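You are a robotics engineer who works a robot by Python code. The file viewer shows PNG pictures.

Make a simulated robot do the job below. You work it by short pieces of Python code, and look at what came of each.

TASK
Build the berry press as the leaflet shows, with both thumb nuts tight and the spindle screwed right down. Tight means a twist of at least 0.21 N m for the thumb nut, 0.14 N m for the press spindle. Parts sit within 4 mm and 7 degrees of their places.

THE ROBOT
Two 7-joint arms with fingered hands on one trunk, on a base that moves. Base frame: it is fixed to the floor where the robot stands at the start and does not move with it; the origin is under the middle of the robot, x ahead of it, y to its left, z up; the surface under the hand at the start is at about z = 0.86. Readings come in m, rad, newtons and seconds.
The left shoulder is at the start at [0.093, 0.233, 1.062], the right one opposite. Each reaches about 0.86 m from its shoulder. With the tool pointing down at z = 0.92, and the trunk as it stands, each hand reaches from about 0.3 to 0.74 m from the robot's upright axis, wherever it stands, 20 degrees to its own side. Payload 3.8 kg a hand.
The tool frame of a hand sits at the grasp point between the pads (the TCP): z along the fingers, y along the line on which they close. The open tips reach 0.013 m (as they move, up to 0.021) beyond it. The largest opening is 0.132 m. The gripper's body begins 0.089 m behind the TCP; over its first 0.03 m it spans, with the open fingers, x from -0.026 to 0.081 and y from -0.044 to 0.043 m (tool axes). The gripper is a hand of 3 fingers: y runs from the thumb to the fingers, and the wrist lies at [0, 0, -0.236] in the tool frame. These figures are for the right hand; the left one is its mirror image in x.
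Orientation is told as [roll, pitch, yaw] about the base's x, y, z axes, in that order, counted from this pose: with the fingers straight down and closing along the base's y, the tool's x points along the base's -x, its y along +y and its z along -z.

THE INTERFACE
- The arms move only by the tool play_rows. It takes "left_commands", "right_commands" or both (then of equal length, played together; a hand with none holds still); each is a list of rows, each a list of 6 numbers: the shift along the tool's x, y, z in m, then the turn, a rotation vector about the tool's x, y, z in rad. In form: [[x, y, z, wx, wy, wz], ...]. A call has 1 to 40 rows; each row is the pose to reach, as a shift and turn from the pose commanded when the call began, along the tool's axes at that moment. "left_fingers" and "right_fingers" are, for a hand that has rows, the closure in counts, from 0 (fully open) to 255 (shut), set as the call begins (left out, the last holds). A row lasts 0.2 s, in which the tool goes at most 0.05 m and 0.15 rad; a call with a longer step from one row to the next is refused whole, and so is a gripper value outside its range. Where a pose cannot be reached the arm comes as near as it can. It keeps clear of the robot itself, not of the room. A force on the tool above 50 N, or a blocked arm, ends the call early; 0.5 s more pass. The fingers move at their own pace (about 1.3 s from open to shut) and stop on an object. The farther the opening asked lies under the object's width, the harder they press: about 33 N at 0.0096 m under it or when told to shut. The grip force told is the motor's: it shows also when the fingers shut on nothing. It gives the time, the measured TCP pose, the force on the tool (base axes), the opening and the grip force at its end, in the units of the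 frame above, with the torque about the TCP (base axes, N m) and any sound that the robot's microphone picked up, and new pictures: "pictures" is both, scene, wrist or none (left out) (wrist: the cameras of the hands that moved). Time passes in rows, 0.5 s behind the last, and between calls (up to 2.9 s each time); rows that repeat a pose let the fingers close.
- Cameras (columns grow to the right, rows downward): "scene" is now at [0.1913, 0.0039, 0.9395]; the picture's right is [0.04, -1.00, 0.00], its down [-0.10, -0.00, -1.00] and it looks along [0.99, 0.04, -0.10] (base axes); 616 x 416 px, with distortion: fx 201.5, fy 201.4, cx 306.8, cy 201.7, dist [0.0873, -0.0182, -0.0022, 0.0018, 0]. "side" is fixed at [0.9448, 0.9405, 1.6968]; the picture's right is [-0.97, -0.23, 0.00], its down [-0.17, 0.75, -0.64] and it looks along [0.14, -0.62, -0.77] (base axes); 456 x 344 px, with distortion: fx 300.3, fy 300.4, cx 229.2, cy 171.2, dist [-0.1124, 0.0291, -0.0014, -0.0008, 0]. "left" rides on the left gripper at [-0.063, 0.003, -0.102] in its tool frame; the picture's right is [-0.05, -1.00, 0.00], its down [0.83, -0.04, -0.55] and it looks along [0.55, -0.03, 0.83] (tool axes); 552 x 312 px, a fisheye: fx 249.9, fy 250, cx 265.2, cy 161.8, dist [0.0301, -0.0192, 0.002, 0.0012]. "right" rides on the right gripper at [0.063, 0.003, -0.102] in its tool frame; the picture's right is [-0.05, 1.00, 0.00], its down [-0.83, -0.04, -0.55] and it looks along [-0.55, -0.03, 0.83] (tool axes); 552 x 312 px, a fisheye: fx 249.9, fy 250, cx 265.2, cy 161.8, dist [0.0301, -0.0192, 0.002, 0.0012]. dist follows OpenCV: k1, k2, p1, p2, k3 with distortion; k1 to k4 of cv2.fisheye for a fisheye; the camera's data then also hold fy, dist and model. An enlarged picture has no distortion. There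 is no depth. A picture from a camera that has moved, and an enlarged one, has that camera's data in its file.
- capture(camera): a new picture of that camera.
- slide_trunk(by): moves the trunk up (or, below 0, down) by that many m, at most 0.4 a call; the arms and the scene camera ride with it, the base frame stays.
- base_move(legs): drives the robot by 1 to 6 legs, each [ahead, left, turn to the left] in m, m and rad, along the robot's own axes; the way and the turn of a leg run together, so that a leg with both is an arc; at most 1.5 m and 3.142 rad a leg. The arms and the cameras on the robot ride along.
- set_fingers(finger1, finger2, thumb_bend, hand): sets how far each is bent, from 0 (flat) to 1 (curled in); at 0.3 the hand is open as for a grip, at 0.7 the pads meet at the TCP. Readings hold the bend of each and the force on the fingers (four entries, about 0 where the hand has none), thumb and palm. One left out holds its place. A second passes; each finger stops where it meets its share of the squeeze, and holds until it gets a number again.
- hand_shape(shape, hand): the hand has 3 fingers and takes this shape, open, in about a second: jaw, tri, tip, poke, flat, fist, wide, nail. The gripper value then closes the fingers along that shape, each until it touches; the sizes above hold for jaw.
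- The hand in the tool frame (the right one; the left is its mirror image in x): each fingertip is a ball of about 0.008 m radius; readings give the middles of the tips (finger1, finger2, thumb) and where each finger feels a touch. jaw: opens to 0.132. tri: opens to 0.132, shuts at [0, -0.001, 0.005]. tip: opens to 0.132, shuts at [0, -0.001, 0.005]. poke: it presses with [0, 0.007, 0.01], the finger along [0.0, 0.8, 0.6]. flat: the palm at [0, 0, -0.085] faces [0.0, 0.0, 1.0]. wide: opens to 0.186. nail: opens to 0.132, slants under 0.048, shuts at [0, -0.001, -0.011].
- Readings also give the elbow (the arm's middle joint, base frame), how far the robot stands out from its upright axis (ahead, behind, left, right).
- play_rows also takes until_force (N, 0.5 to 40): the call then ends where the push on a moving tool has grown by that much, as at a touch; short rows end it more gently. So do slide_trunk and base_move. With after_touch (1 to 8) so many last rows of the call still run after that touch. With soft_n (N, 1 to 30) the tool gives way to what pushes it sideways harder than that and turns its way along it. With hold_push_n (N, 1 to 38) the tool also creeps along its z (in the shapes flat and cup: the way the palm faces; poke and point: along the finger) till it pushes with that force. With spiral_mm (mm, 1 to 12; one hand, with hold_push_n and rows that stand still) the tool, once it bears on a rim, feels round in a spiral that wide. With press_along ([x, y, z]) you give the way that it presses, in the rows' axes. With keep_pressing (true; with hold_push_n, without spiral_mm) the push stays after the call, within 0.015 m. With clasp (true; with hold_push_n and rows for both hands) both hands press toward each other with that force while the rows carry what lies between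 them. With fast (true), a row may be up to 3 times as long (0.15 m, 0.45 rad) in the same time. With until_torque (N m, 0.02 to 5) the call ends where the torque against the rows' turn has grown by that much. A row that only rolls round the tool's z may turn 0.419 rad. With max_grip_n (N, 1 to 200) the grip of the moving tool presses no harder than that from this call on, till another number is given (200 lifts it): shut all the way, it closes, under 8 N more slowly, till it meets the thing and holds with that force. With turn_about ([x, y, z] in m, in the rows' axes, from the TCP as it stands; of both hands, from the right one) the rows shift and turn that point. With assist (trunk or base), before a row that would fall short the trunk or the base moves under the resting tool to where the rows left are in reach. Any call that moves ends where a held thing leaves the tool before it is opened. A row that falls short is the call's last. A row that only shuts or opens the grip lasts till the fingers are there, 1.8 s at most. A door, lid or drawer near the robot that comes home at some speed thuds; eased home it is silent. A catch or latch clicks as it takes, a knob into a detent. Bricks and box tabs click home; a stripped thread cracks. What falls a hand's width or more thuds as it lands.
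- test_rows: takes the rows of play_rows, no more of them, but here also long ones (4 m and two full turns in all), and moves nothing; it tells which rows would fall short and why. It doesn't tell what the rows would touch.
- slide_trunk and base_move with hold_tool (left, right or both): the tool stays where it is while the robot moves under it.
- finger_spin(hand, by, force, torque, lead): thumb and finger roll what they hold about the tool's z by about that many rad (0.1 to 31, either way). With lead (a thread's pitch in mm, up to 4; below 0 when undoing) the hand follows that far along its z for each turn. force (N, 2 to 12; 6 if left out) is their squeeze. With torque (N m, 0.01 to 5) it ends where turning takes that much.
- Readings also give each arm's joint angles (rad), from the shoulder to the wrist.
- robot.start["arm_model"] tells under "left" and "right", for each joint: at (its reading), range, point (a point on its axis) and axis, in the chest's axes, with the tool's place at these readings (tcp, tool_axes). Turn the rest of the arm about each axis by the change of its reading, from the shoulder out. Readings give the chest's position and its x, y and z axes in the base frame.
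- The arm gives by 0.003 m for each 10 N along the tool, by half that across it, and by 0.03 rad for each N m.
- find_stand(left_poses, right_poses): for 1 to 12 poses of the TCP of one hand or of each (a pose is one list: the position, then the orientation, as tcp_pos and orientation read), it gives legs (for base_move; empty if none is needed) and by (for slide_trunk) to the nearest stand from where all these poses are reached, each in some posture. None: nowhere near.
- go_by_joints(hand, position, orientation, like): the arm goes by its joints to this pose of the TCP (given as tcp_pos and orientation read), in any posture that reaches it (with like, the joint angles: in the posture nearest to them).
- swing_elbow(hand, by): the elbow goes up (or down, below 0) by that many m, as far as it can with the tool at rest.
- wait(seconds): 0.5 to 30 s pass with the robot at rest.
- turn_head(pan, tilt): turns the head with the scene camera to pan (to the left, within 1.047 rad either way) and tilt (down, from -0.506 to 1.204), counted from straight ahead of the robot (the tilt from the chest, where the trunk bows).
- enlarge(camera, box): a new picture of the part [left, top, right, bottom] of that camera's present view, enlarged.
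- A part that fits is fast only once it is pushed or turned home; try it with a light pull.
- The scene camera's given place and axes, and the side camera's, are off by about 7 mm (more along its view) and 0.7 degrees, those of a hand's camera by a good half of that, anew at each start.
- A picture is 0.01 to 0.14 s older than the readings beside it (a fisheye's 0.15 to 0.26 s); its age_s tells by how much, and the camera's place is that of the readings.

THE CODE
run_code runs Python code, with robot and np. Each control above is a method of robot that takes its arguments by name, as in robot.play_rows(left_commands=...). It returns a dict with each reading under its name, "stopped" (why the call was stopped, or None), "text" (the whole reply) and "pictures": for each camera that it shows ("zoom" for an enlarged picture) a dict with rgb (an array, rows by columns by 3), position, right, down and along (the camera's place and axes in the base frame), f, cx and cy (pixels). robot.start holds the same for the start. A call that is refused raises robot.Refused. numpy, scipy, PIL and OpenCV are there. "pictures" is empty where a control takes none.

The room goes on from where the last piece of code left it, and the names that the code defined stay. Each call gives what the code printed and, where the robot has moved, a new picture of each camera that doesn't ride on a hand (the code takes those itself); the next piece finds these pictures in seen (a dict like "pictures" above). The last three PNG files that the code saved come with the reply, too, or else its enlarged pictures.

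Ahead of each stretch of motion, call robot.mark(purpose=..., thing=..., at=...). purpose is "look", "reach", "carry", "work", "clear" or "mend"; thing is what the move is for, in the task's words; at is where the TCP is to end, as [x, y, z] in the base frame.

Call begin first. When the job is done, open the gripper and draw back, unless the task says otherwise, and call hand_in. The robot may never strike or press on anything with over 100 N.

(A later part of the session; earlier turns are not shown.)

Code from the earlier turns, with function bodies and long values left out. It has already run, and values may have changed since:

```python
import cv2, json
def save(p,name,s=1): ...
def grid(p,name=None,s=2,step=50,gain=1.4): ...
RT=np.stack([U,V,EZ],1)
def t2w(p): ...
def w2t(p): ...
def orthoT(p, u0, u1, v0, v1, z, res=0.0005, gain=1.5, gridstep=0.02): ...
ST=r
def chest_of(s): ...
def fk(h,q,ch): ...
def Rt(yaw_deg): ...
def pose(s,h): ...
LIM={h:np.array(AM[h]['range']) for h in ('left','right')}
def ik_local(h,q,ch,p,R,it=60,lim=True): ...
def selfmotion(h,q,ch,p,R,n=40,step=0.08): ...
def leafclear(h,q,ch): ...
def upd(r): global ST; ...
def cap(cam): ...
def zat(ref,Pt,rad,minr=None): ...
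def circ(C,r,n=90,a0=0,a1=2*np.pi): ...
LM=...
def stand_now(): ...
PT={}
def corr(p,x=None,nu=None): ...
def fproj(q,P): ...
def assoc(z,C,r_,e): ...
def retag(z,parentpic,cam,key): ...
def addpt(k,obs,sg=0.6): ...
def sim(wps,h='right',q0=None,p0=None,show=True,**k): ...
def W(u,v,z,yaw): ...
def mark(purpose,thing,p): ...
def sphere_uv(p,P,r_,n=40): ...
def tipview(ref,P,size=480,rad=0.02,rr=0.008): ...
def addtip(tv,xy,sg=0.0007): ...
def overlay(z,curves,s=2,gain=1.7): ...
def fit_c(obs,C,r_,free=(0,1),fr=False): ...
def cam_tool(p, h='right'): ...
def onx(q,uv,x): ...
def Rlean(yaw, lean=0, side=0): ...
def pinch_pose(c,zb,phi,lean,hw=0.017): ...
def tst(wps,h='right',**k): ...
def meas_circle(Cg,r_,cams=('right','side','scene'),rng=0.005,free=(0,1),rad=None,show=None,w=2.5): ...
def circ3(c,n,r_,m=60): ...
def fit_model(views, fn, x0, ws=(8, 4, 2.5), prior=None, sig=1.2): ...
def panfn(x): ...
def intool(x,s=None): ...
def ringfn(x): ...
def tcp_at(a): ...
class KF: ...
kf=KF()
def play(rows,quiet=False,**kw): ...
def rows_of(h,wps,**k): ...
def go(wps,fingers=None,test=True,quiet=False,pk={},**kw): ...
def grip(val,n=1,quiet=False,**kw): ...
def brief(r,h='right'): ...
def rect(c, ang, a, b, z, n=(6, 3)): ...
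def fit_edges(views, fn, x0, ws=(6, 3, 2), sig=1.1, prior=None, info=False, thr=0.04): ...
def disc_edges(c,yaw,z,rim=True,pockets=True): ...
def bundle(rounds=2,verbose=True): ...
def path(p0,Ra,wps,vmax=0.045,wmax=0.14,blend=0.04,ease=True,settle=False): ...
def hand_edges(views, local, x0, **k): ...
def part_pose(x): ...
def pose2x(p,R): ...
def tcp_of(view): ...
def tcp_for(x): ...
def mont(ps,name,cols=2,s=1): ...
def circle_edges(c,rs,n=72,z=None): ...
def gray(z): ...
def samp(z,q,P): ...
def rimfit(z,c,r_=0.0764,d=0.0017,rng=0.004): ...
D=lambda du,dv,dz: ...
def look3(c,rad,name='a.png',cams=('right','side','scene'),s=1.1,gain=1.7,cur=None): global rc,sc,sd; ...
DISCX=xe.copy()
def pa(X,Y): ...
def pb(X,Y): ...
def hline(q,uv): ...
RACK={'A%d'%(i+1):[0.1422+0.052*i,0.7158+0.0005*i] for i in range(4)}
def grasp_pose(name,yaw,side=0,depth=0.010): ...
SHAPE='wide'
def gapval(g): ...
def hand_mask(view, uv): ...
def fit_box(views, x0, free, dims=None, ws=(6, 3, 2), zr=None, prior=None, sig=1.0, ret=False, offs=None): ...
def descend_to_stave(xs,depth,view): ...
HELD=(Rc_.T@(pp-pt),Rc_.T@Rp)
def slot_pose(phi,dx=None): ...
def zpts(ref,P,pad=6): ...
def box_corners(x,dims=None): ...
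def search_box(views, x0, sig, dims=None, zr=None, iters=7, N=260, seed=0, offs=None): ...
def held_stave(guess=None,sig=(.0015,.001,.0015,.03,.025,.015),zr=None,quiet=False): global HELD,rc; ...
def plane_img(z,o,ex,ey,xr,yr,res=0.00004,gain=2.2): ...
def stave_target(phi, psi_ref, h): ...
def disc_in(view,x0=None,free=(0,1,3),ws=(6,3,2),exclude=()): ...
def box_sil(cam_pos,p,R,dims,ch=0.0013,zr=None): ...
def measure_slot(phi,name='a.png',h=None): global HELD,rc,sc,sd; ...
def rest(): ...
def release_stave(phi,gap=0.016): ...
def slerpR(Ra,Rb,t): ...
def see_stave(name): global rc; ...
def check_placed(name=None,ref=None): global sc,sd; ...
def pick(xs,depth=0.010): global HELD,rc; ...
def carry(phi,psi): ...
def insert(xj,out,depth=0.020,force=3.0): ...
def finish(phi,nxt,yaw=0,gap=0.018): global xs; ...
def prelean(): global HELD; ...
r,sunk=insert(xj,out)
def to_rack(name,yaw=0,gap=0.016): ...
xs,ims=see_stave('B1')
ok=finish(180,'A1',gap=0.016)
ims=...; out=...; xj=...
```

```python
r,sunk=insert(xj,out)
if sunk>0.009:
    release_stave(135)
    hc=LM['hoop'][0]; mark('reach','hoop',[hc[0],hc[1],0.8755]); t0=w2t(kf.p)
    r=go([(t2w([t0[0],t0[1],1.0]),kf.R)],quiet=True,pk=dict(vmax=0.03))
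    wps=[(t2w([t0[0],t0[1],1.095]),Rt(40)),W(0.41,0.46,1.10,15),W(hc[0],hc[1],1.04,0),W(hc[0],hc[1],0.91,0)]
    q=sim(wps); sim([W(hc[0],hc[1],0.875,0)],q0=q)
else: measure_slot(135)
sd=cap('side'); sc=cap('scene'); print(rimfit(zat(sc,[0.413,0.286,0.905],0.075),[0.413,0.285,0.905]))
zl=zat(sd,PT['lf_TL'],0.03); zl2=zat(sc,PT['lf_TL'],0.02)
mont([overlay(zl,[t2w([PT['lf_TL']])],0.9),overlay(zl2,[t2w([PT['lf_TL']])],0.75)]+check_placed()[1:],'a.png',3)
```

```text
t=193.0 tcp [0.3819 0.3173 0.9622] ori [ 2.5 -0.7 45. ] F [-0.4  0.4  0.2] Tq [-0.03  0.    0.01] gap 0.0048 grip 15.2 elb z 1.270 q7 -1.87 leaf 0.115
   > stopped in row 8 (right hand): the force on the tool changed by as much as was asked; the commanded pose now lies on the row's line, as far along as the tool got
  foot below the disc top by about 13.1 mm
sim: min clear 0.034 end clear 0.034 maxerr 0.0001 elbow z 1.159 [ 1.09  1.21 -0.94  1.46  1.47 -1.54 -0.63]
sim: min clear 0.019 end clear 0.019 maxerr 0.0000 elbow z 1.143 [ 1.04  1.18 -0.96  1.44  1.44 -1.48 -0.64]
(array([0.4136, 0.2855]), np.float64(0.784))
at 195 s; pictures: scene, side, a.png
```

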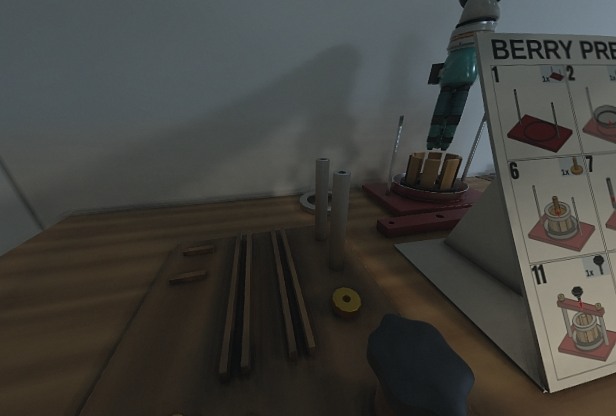

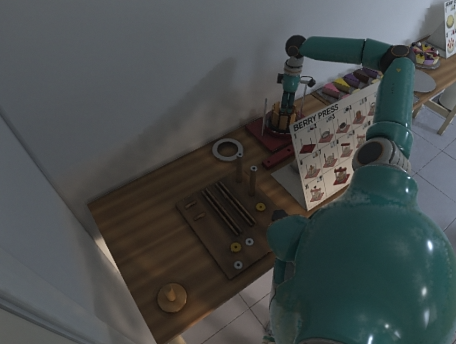

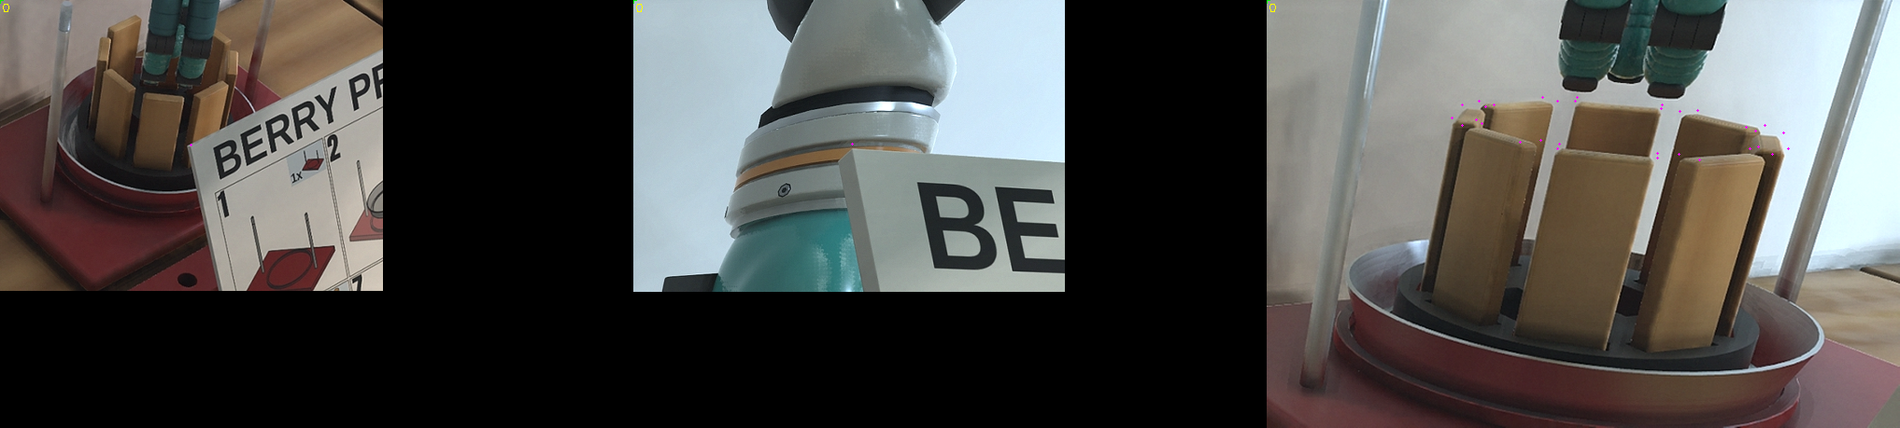

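```python
print(np.round(ST['right_joint angles'],2),w2t(ST['right_elbow']))
def options(q0,p,R,then,stepn=4):
    ch=chest_of(ST); qs=[q for q in selfmotion('right',q0,ch,p,R,n=30) if (q>LIM['right'][:,0]).all() and (q<LIM['right'][:,1]).all()]
    for q in qs[::stepn]:
        print('ez %.3f'%fk('right',q,ch)[2][3][2],q.round(2),end='  ->  '); sim(then,q0=q)
qa=sim(wps[:3],show=True)
options(qa,*wps[2],[W(hc[0],hc[1],0.875,0)])
print('now'); options(ST['right_joint angles'],kf.p,kf.R,wps+[W(hc[0],hc[1],0.875,0)],5)
```

```text
[ 0.89  1.89 -0.95  1.62  1.92 -1.39 -1.88] [0.1141 0.1936 1.2822]
sim: min clear 0.083 end clear 0.083 maxerr 0.0001 elbow z 1.213 [ 1.3   1.27 -0.87  1.45  1.58 -1.79 -0.63]
ez 1.158 [ 1.11  1.11 -0.49  1.44  1.35 -2.   -0.66]  ->  sim: min clear 0.006 end clear 0.036 maxerr 0.0000 elbow z 1.084 [ 0.85  1.02 -0.56  1.43  1.2  -1.7  -0.7 ]
ez 1.190 [ 1.21  1.21 -0.7   1.44  1.49 -1.87 -0.64]  ->  sim: min clear 0.001 end clear 0.005 maxerr 0.0000 elbow z 1.118 [ 0.95  1.12 -0.78  1.44  1.34 -1.57 -0.66]
ez 1.220 [ 1.33  1.29 -0.93  1.45  1.61 -1.76 -0.63]  ->  sim: min clear 0.026 end clear 0.026 maxerr 0.0000 elbow z 1.151 [ 1.08  1.19 -1.02  1.44  1.47 -1.45 -0.64]
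ez 1.248 [ 1.47  1.33 -1.17  1.45  1.71 -1.65 -0.64]  ->  sim: min clear 0.054 end clear 0.054 maxerr 0.0000 elbow z 1.181 [ 1.22  1.24 -1.26  1.44  1.58 -1.33 -0.63]
ez 1.274 [ 1.63  1.36 -1.42  1.46  1.81 -1.56 -0.66]  ->  sim: min clear 0.079 end clear 0.079 maxerr 0.0000 elbow z 1.208 [ 1.37  1.26 -1.5   1.45  1.69 -1.23 -0.64]
ez 1.298 [ 1.79  1.36 -1.66  1.46  1.9  -1.47 -0.69]  ->  sim: min clear 0.100 end clear 0.100 maxerr 0.0000 elbow z 1.233 [ 1.52  1.25 -1.74  1.45  1.8  -1.13 -0.66]
ez 1.322 [ 1.95  1.34 -1.9   1.45  1.99 -1.38 -0.72]  ->  sim: min clear 0.120 end clear 0.120 maxerr 0.0000 elbow z 1.256 [ 1.66  1.22 -1.97  1.44  1.91 -1.03 -0.69]
ez 1.345 [ 2.09  1.3  -2.14  1.45  2.1  -1.29 -0.77]  ->  sim: min clear 0.136 end clear 0.136 maxerr 0.0000 elbow z 1.277 [ 1.79  1.18 -2.18  1.44  2.05 -0.93 -0.74]
ez 1.368 [ 2.22  1.24 -2.37  1.44  2.24 -1.2  -0.84]  ->  sim: min clear 0.146 end clear 0.146 maxerr 0.0000 elbow z 1.296 [ 1.89  1.11 -2.37  1.43  2.2  -0.84 -0.81]
now
ez 1.118 [ 0.29  1.32  0.27  1.59  1.36 -2.   -1.83]  ->  sim: min clear 0.004 end clear 0.023 maxerr 0.0001 elbow z 1.099 [ 0.89  1.07 -0.66  1.43  1.27 -1.64 -0.68]
ez 1.174 [ 0.22  1.52  0.12  1.58  1.57 -1.78 -1.8 ]  ->  sim: min clear 0.004 end clear 0.023 maxerr 0.0001 elbow z 1.099 [ 0.89  1.07 -0.66  1.43  1.27 -1.64 -0.68]
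ez 1.230 [ 0.2   1.72 -0.07  1.58  1.76 -1.58 -1.82]  ->  sim: min clear 0.004 end clear 0.023 maxerr 0.0001 elbow z 1.099 [ 0.89  1.07 -0.66  1.43  1.27 -1.64 -0.68]
ez 1.264 [ 0.36  1.83 -0.36  1.59  1.88 -1.45 -1.86]  ->  sim: min clear 0.004 end clear 0.023 maxerr 0.0001 elbow z 1.099 [ 0.89  1.07 -0.66  1.43  1.27 -1.64 -0.68]
ez 1.275 [ 0.62  1.87 -0.66  1.61  1.91 -1.41 -1.87]  ->  sim: min clear 0.003 end clear 0.008 maxerr 0.0001 elbow z 1.114 [ 0.94  1.11 -0.76  1.43  1.33 -1.58 -0.66]
ez 1.281 [ 0.89  1.89 -0.95  1.62  1.92 -1.39 -1.87]  ->  sim: min clear 0.019 end clear 0.019 maxerr 0.0001 elbow z 1.143 [ 1.04  1.18 -0.96  1.44  1.44 -1.48 -0.64]
ez 1.285 [ 1.17  1.89 -1.24  1.63  1.92 -1.38 -1.88]  ->  sim: min clear 0.049 end clear 0.049 maxerr 0.0001 elbow z 1.176 [ 1.2   1.23 -1.22  1.44  1.56 -1.35 -0.63]
ez 1.288 [ 1.44  1.89 -1.53  1.63  1.91 -1.37 -1.88]  ->  sim: min clear 0.079 end clear 0.079 maxerr 0.0000 elbow z 1.208 [ 1.37  1.26 -1.5   1.45  1.69 -1.23 -0.64]
ez 1.291 [ 1.72  1.89 -1.82  1.63  1.91 -1.36 -1.89]  ->  sim: min clear 0.105 end clear 0.105 maxerr 0.0000 elbow z 1.238 [ 1.55  1.25 -1.79  1.45  1.82 -1.11 -0.66]
ez 1.295 [ 2.    1.89 -2.11  1.62  1.91 -1.35 -1.89]  ->  sim: min clear 0.127 end clear 0.127 maxerr 0.0001 elbow z 1.266 [ 1.72  1.21 -2.06  1.44  1.97 -0.99 -0.71]
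ez 1.300 [ 2.27  1.88 -2.4   1.61  1.91 -1.33 -1.9 ]  ->  sim: min clear 0.143 end clear 0.143 maxerr 0.0000 elbow z 1.289 [ 1.85  1.14 -2.3   1.44  2.13 -0.88 -0.78]
at 195 s; pictures: none, as the robot has not moved
```

```python
mark('reach','hoop',[hc[0],hc[1],0.8755])
r=upd(robot.swing_elbow(hand='right',by=0.015)); kf.update(r); brief(r); print(np.round(r['right_joint angles'],2))
def simclear(wps,**k):
    ch=chest_of(ST); q=np.array(ST['right_joint angles']); pa,Ra=fk('right',q,ch)[:2]; m=9
    for p,R in path(pa,Ra,wps,**k):
        q,e=ik_local('right',q,ch,p,R); m=min(m,leafclear('right',q,ch))
    return m
m=simclear(wps+[W(hc[0],hc[1],0.875,0)]); print(m)
if m>0.085:
    r=go(wps[:2],pk=dict(blend=0.03)) if False else None
    r=go(wps,fingers=gapval(0.130),pk=dict(blend=0.03),quiet=True) if False else None
print('rod L from TCP',w2t(kf.p)[:2]-[0.4151,0.3866])
```

```text
t=197.1 tcp [0.3821 0.3158 1.0019] ori [ 2.5 -0.7 45. ] F [-0.1 -0.2 -0.7] Tq [0.01 0.01 0.02] gap 0.0156 grip 0.1 elb z 1.292 q7 -1.89 leaf 0.142
[ 1.78  1.89 -1.88  1.63  1.91 -1.36 -1.89]
0.11019623013466283
rod L from TCP [-0.0323 -0.0704]
at 197 s; pictures: scene, side
```

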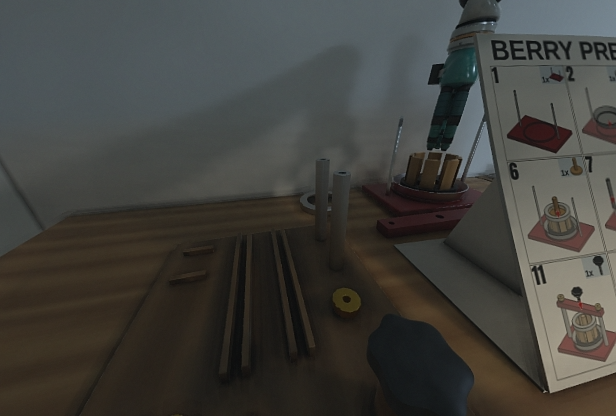

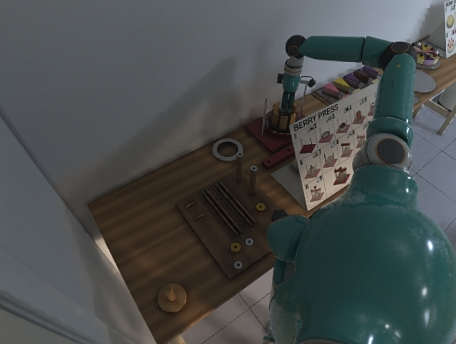

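```python
def go(wps,fingers=None,test=True,quiet=False,pk={},minclear=0.062,**kw):
    rows=rows_of('right',wps,**pk)
    if test:
        tx=robot.test_rows(right_commands=rows)['text'].split('\n')[0]
        if 'every row' not in tx: raise RuntimeError(tx)
        m=simclear(wps,**pk)
        if m<minclear: raise RuntimeError('leaflet clearance %.3f'%m)
    if fingers is not None: kw['right_fingers']=int(fingers)
    return play(rows,quiet,**kw)
r=go(wps,fingers=gapval(0.130),pk=dict(blend=0.03),quiet=True); r=rest(); brief(r); print(r['right_fingertips'])
rc=cap('right'); zh=zat(rc,hc,0.062); xh=fit_edges([zh],lambda x:circle_edges(x,[0.0574,0.0408]),hc,ws=(10,5,3,2)); print(xh); xh=xh[0]
print(fit_edges([zh],lambda x:circle_edges([x[0],x[1],xh[2]],x[2:]),[xh[0],xh[1],0.0574,0.0408],ws=(3,2)))
sc=cap('scene'); sd=cap('side')
mont([overlay(zh,[circle_edges(xh,[0.0574,0.0408])[0]],1.3),overlay(zat(sc,hc+[0,0,0.02],0.06),[],1.3)],'a.png',2)
```

```text
t=201.1 tcp [0.4324 0.5411 0.9103] ori [-0.3  0.1  0.1] F [0.2 0.3 0.8] Tq [ 0.    0.01 -0.01] gap 0.1297 grip 0.0 elb z 1.258 q7 -0.67 leaf 0.121
[[0.0118, 0.074, 0.0051], [-0.0119, 0.0733, 0.0051], [-0.0001, -0.074, 0.0041]]
(array([0.4359, 0.5397, 0.8746]), 0.106, 119)
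(array([0.4361, 0.5397, 0.0571, 0.0409]), 0.059, 138)
at 201 s; pictures: scene, side, a.png
```

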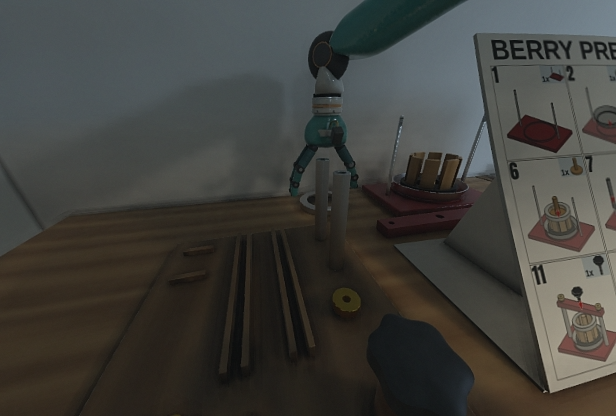

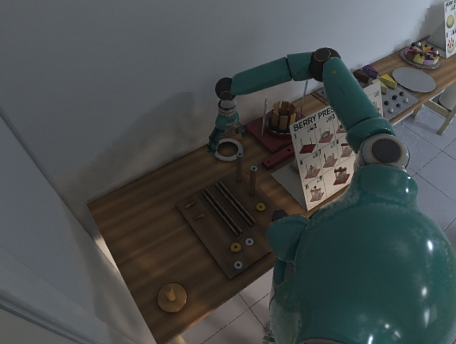

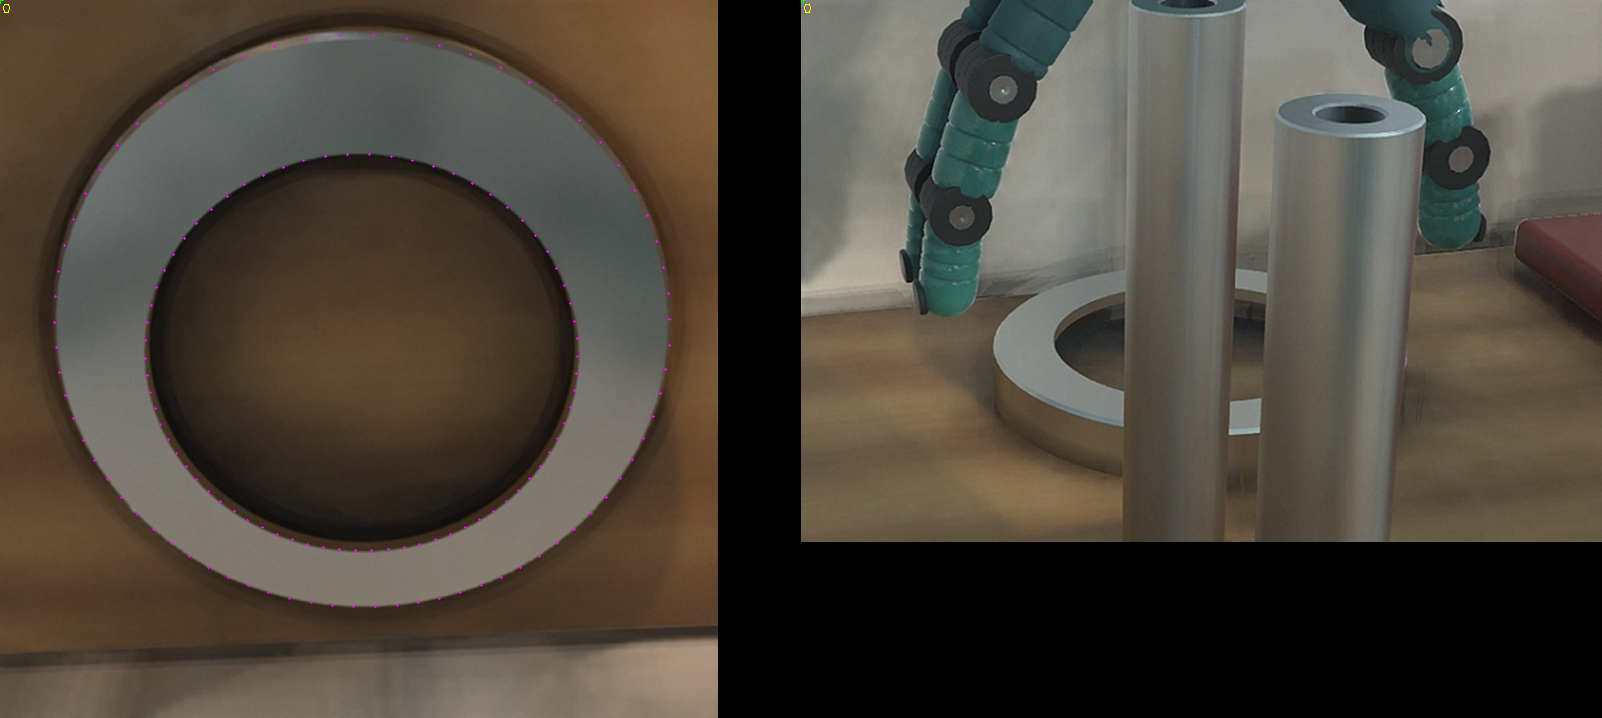

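```python
pt,Rc_=tcp_of(rc); print(w2t(pt)); tgt=t2w([xh[0],xh[1],xh[2]-0.0055])-Rc_@np.array([0,-0.0003,0.005]); d=tgt-pt; dl=d.copy(); dl[2]*=0.5
r=go([(kf.p+dl,kf.R),(kf.p+d,kf.R)],pk=dict(vmax=0.016,blend=0.004),until_force=5)
r=grip(gapval(0.104),max_grip_n=7)
rc=cap('right'); zh=zat(rc,hc,0.065); x2=fit_edges([zh],lambda x:circle_edges(x,[0.0572,0.0409]),xh,ws=(14,8,4,2)); print(x2); pt,Rc_=tcp_of(rc); print('in tool',Rc_.T@(t2w(x2[0])-pt))
save(overlay(zh,[circle_edges(x2[0],[0.0572,0.0409])[0]],1.2),'a.png')
```

```text
[0.4347 0.5413 0.9089]
t=202.9 tcp [0.4358 0.5374 0.8738] ori [-0.3  0.1  0.1] F [ 0.1 -0.4  0.5] Tq [-0.01  0.    0.03] gap 0.1297 grip 0.0 elb z 1.242 q7 -0.68 leaf 0.108
   cmdT [0.4361 0.5386 0.8749] innov mm [-0.3 -1.3 -1.4] mrad [-4.9  0.6  1.6]
grip: stop None gap 0.1141 N 7.4 tips [[0.0117, 0.0642, 0.0057], [-0.0117, 0.0639, 0.006], [-0.0007, -0.0632, 0.005]] ff [2.5, 2.5, 0.0, 0.0, 4.4, 0.0] bend [0.36, 0.36, 0.36] F [-0.1  0.2 -0.4]
(array([0.4357, 0.5382, 0.8749]), 0.07, 132)
in tool [ 0.0001  0.0007 -0.0012]
at 204 s; pictures: scene, side, a.png
```

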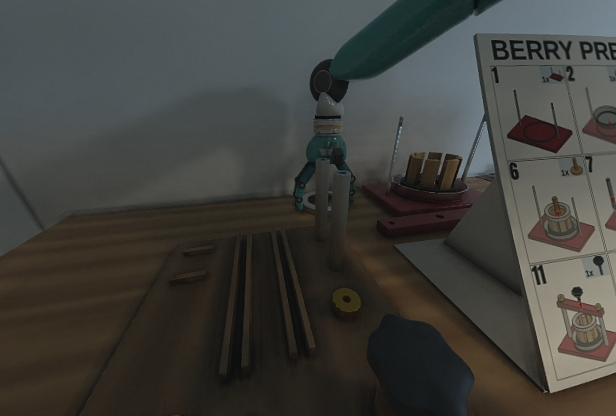

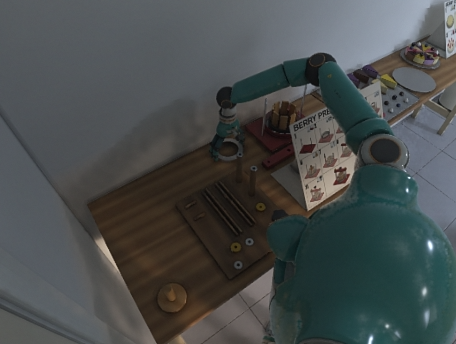

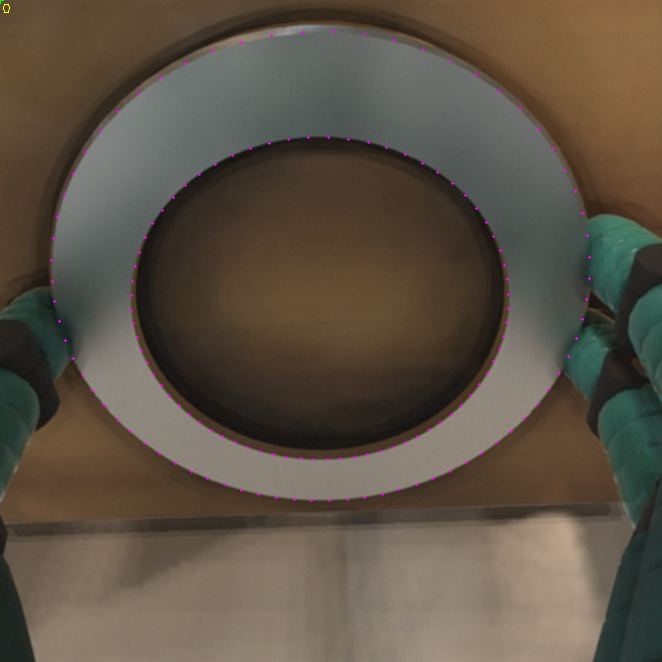

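```python
mark('carry','hoop',[0.4135,0.2843,0.970])
r=go([(kf.p+[0,0,0.03],kf.R)],pk=dict(vmax=0.012),max_grip_n=11); print(r['right_finger forces'])
HOOP=(lambda e:(w2t(e[0]),e[1]@RT))(circle_edges([0,0,0],[0.0572,0.0409]))
def hoop_hand(x0,ws=(8,4,2)):
    global HELD,rc
    rc=cap('right'); z=zat(rc,x0[:3],0.065); (x,res,n),fn=hand_edges([z],HOOP,x0,ws=ws,prior=[.005]*3+[1e-4,.1,.1]); pt,Rc_=tcp_of(rc); pp,Rp=part_pose(x); HELD=(Rc_.T@(pp-pt),Rc_.T@Rp)
    print('hoop',x[:3],np.degrees(x[4:]).round(2),res,'in tool',HELD[0]); return x,z
x,z=hoop_hand([x2[0][0],x2[0][1],x2[0][2]+0.03,0,0,0])
sd=cap('side'); sc=cap('scene'); zw=zat(sd,[*DISCX[:2],0.945],0.06); zq=zat(sc,[*DISCX[:2],0.945],0.055)
def tops_edges(c,z):
    E=[]
    for k in range(8):
        a=DISCX[3]+k*np.pi/4; E+=rect(np.array(c[:2])+0.046*np.array([np.cos(a),np.sin(a)]),a,0.014,0.004,z)
    return t2w(np.array([e[0] for e in E]))
o=orthoT(corr(zw),DISCX[0]-0.065,DISCX[0]+0.065,DISCX[1]-0.065,DISCX[1]+0.065,0.9665,0.0002,gain=2,gridstep=0)['rgb']
for P in w2t(tops_edges(DISCX,0.9665)): cv2.circle(o,(int(round((DISCX[1]+0.065-P[1])/0.0002)),int(round((DISCX[0]+0.065-P[0])/0.0002))),1,(255,0,255),-1)
mont([{'rgb':o},overlay(zq,[tops_edges(DISCX,0.9665)],1.5)],'a.png',2)
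```

```text
t=205.2 tcp [0.4357 0.5384 0.9027] ori [-0.3  0.1  0.1] F [ 0.2 -0.2 -1. ] Tq [0.01 0.01 0.01] gap 0.1101 grip 10.5 elb z 1.254 q7 -0.67 leaf 0.118
   cmdT [0.436  0.5385 0.9045] innov mm [-0.3 -0.1 -2.1] mrad [-3.9  0.5  1.3]
[4.5, 5.1, 0.1, 0.0, 9.5, 0.0]
hoop [0.4337 0.5392 0.9054] [0.15 0.43] 0.052 in tool [-0.0004  0.0003 -0.0025]
at 205 s; pictures: scene, side, a.png
```

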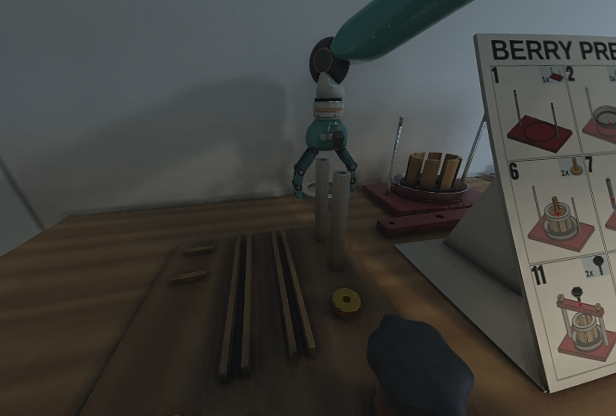

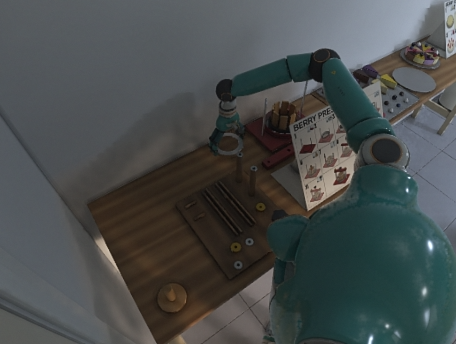

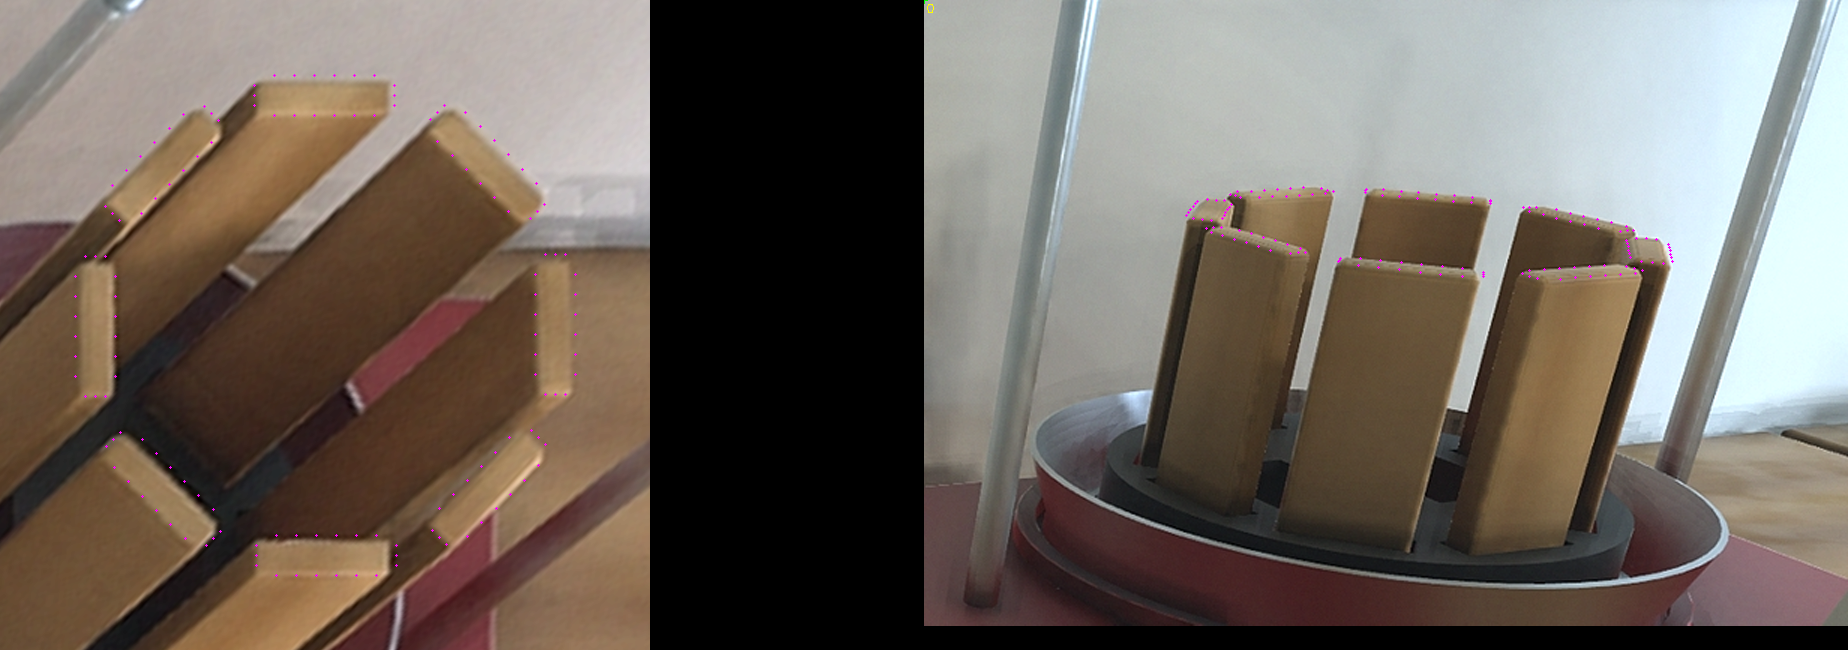

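```python
import inspect
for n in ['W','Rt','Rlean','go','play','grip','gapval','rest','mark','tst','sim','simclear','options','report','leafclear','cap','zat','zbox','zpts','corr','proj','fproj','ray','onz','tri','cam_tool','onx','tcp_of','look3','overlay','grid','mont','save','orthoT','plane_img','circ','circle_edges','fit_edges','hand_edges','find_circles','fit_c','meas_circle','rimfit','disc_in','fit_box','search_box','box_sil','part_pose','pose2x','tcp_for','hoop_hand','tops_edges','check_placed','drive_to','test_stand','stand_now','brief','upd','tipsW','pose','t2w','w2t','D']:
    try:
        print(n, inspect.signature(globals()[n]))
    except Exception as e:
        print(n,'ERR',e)
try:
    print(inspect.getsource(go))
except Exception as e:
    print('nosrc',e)
print(w2t(kf.p), HELD, SHAPE)
print(HOOP)
print(LM)
print({k:(v if not isinstance(v,(dict,str)) else type(v)) for k,v in ST.items()})
```

```text
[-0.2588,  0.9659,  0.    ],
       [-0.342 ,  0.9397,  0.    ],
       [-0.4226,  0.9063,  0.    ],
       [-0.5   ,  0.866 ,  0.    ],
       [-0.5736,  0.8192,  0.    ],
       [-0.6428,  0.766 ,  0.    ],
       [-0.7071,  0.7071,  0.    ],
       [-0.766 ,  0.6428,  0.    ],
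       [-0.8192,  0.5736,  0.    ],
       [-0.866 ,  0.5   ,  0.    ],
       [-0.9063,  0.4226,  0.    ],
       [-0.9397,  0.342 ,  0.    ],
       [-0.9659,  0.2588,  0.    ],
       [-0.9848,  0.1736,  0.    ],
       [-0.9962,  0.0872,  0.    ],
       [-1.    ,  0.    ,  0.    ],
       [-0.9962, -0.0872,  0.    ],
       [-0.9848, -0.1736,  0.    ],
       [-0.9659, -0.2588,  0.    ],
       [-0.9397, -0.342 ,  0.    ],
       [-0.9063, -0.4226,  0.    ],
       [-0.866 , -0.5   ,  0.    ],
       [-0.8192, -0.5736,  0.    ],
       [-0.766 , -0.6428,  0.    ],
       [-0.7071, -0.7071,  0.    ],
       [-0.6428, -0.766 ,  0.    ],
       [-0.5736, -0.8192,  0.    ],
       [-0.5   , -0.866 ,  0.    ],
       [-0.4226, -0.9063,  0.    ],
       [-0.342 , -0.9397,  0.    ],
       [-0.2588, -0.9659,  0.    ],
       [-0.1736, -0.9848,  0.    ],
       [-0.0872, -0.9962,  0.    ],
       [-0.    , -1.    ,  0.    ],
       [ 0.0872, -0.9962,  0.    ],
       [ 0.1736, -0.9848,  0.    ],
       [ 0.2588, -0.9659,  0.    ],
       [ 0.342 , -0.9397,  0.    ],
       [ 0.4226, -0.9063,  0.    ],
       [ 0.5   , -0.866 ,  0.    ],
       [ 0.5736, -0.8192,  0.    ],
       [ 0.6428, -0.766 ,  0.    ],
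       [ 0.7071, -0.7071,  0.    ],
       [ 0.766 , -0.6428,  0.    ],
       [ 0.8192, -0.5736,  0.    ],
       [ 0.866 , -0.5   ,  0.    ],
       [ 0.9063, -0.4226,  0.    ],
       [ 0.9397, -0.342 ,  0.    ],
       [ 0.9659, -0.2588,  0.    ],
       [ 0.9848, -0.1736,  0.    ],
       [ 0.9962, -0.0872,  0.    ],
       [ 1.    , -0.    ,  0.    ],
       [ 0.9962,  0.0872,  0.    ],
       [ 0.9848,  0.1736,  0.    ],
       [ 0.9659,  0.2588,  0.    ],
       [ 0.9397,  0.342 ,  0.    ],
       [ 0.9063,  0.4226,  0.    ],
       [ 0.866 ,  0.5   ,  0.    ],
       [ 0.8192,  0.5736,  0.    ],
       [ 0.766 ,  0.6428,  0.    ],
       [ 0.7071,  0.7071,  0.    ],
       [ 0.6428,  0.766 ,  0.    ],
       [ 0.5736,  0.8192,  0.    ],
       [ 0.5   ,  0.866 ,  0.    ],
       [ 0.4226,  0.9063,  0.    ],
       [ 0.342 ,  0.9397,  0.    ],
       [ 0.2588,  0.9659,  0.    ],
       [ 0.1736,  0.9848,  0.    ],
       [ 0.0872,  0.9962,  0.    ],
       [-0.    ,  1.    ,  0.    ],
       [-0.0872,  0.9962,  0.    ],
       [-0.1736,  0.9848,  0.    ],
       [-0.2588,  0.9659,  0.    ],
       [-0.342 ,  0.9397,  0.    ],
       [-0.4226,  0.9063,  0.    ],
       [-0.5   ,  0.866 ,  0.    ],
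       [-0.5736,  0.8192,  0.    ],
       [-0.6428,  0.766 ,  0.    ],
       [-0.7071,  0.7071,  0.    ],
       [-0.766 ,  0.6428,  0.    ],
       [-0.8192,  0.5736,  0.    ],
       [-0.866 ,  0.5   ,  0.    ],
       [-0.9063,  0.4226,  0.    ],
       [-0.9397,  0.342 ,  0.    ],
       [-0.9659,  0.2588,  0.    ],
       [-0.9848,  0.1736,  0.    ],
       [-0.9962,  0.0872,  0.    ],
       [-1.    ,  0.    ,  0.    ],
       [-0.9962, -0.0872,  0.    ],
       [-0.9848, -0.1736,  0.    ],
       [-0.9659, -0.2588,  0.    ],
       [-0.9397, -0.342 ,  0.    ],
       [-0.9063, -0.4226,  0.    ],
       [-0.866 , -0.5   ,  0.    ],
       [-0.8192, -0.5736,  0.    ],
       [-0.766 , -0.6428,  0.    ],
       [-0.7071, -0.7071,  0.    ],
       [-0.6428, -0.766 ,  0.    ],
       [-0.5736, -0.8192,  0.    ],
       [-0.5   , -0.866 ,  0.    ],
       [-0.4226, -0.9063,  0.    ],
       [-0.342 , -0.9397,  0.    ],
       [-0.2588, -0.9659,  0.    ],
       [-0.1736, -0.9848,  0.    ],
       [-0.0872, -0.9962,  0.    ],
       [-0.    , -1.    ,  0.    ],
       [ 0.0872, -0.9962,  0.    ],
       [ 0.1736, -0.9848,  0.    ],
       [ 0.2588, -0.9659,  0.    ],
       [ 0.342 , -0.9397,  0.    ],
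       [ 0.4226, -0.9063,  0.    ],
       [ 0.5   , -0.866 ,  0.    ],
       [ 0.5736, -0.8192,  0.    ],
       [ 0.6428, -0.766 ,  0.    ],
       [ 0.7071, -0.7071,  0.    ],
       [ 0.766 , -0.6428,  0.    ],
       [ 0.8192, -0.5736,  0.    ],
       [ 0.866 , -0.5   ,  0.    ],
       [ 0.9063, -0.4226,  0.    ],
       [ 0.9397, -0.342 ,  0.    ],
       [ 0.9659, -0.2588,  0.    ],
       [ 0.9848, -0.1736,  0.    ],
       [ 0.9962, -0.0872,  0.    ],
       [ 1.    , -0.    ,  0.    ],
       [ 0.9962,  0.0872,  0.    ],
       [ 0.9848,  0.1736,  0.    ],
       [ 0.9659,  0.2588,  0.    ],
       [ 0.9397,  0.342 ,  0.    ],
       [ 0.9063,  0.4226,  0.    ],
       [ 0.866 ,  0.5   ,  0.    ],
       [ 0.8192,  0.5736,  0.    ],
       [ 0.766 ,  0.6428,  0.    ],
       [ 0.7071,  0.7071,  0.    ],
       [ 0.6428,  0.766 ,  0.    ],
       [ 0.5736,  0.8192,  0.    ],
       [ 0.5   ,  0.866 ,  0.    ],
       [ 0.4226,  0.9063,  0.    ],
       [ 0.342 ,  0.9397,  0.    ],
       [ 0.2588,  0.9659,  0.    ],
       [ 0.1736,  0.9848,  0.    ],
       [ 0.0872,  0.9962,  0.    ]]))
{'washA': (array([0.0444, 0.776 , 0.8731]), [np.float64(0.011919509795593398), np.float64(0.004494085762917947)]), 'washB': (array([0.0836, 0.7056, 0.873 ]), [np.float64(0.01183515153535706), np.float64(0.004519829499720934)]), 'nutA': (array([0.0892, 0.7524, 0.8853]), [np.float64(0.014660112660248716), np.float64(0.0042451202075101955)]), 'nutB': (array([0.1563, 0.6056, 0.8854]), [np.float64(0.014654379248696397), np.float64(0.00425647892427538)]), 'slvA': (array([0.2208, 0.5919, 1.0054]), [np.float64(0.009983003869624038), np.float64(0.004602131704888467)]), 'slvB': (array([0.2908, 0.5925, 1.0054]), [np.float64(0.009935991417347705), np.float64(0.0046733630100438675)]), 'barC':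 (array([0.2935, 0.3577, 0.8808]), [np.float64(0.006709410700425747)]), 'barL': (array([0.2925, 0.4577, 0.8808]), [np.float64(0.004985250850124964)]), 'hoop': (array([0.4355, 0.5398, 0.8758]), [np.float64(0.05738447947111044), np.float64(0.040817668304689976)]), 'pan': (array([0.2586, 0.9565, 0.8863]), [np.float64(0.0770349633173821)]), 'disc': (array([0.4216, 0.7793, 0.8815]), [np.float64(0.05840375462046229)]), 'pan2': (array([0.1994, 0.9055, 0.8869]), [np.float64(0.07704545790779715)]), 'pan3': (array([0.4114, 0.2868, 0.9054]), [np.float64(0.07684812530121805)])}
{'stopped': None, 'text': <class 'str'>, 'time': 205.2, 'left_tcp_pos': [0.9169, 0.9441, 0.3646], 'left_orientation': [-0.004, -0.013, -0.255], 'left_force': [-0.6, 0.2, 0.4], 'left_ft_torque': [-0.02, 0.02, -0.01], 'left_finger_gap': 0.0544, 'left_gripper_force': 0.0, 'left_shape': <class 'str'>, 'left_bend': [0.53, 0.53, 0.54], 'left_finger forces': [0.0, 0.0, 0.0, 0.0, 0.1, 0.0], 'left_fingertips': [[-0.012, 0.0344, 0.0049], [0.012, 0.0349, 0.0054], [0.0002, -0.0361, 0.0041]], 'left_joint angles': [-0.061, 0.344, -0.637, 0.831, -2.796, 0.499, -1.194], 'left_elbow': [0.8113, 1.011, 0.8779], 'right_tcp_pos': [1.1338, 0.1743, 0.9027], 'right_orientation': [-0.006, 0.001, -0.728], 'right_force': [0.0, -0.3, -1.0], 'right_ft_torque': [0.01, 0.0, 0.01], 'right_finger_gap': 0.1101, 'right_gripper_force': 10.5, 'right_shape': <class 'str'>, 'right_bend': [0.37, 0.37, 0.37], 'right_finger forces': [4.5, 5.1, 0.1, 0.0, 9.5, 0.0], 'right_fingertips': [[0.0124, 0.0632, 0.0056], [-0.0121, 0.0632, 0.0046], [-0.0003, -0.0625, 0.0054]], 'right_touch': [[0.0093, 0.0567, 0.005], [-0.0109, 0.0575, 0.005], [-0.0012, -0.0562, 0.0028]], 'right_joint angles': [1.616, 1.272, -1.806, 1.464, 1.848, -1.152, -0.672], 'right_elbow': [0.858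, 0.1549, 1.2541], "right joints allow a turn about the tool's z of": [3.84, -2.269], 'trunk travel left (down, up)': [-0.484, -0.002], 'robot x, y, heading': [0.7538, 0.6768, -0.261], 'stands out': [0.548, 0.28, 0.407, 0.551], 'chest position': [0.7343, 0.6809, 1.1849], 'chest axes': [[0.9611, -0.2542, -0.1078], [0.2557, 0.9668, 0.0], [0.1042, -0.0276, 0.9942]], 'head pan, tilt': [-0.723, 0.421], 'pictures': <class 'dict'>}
at 205 s; pictures: none, as the robot has not moved
```

```python
import inspect
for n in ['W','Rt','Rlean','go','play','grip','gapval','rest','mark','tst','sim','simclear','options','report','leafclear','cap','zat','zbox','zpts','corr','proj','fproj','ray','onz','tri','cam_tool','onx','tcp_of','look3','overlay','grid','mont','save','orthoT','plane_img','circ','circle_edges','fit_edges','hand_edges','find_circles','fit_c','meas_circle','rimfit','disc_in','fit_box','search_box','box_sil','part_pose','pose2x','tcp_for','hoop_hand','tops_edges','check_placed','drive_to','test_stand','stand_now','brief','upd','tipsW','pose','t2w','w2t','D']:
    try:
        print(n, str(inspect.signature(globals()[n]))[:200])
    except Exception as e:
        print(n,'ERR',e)
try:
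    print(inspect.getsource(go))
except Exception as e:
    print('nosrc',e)
print(w2t(kf.p), HELD, SHAPE)
print(type(HOOP), len(HOOP))
```

```text
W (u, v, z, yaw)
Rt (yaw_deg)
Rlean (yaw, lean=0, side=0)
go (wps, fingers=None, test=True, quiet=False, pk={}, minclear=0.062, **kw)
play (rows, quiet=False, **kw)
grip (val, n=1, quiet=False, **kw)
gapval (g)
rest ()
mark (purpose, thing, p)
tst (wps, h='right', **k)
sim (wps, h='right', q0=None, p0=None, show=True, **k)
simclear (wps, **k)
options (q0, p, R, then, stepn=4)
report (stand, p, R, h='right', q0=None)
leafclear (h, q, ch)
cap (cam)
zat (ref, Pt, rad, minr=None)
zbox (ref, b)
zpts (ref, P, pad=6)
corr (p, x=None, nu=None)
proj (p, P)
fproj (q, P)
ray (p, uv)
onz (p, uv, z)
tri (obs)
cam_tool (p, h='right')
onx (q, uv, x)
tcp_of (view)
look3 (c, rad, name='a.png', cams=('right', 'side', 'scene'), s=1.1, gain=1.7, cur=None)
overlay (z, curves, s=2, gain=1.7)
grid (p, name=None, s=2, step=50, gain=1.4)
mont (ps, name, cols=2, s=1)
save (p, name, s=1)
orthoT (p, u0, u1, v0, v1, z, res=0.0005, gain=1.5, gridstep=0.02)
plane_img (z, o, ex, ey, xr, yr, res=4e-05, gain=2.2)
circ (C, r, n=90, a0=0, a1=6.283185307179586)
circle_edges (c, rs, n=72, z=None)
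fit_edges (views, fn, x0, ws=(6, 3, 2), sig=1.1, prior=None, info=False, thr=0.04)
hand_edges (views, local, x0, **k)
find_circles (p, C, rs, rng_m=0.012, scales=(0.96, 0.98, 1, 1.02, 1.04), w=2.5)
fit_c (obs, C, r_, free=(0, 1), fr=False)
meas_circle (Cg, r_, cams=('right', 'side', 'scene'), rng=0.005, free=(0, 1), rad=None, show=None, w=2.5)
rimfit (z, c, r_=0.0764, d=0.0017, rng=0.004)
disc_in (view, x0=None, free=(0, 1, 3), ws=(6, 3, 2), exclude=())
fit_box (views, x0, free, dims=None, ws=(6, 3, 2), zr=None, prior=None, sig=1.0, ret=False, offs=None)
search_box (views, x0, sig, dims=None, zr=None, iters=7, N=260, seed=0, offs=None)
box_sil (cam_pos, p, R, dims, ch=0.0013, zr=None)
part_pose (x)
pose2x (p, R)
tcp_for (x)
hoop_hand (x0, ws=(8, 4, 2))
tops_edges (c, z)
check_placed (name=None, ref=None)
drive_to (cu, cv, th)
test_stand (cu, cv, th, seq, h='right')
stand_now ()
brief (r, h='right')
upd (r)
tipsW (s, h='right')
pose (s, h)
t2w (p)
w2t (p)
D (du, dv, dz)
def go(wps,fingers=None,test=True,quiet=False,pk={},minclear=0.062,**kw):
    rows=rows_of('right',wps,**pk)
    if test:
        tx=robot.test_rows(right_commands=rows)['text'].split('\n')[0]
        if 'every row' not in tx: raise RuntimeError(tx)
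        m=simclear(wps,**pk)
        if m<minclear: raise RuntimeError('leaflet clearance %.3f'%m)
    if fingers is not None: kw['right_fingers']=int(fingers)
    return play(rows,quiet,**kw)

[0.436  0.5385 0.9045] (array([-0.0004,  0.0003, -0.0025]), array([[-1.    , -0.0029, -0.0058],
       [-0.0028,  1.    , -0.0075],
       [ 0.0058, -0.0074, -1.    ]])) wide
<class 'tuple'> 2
at 205 s; pictures: none, as the robot has not moved
```

```python
wps=[W(0.432,0.525,1.095,0),W(0.4136,0.2844,1.095,0),W(0.4134,0.2842,0.987,0)]
print(tst(wps)); sim(wps)
```

```text
every row is in reach
sim: min clear 0.128 end clear 0.140 maxerr 0.0000 elbow z 1.289 [ 1.72  1.83 -1.89  1.47  1.91 -1.31 -1.21]
at 205 s; pictures: scene, side
```

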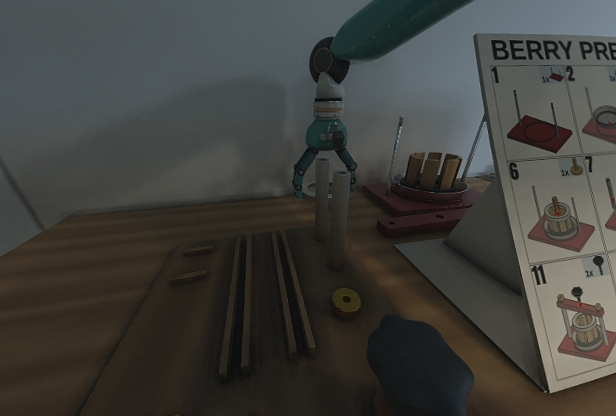

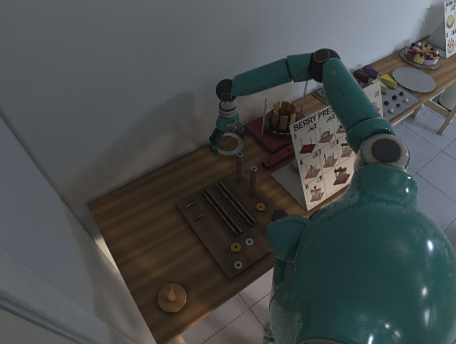

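```python
mark('carry','hoop',[0.4136,0.2844,0.968])
r=go(wps,pk=dict(vmax=0.04,settle=True)); r=rest(); brief(r)
x,z=hoop_hand(np.r_[w2t(kf.p)+[0,0,0.0025],0,0,0])
cur=[circ(x[:3],0.0572),circ(x[:3],0.0409),tops_edges(DISCX,0.9665)]
out=look3([0.4136,0.2844,0.97],0.075,name=None)
mont([overlay(out[0],cur,1.6)],'a.png'); mont([overlay(o,[],1.6) for o in out[1:]],'b.png',2); save(grid(rc,s=2,step=1000,gain=1.7),'c.png')
```

```text
t=209.3 tcp [0.4133 0.2843 0.9876] ori [-0.1  0.2 -0.4] F [ 0.1  0.6 -1.3] Tq [0.02 0.03 0.  ] gap 0.1102 grip 10.7 elb z 1.286 q7 -1.20 leaf 0.139
   cmdT [0.4133 0.2842 0.9871] innov mm [-0.1  0.1  0.6] mrad [-1.   3.  -6.5]
t=209.8 tcp [0.4133 0.2842 0.9876] ori [-0.1  0.2 -0.4] F [ 0.2  0.6 -0.8] Tq [-0.   -0.03  0.02] gap 0.1102 grip 10.9 elb z 1.286 q7 -1.20 leaf 0.139
hoop [0.4135 0.2825 0.9902] [-0.11  0.18] 0.047 in tool [-0.0001  0.0004 -0.0027]
at 210 s; pictures: scene, side, a.png, b.png, c.png
```

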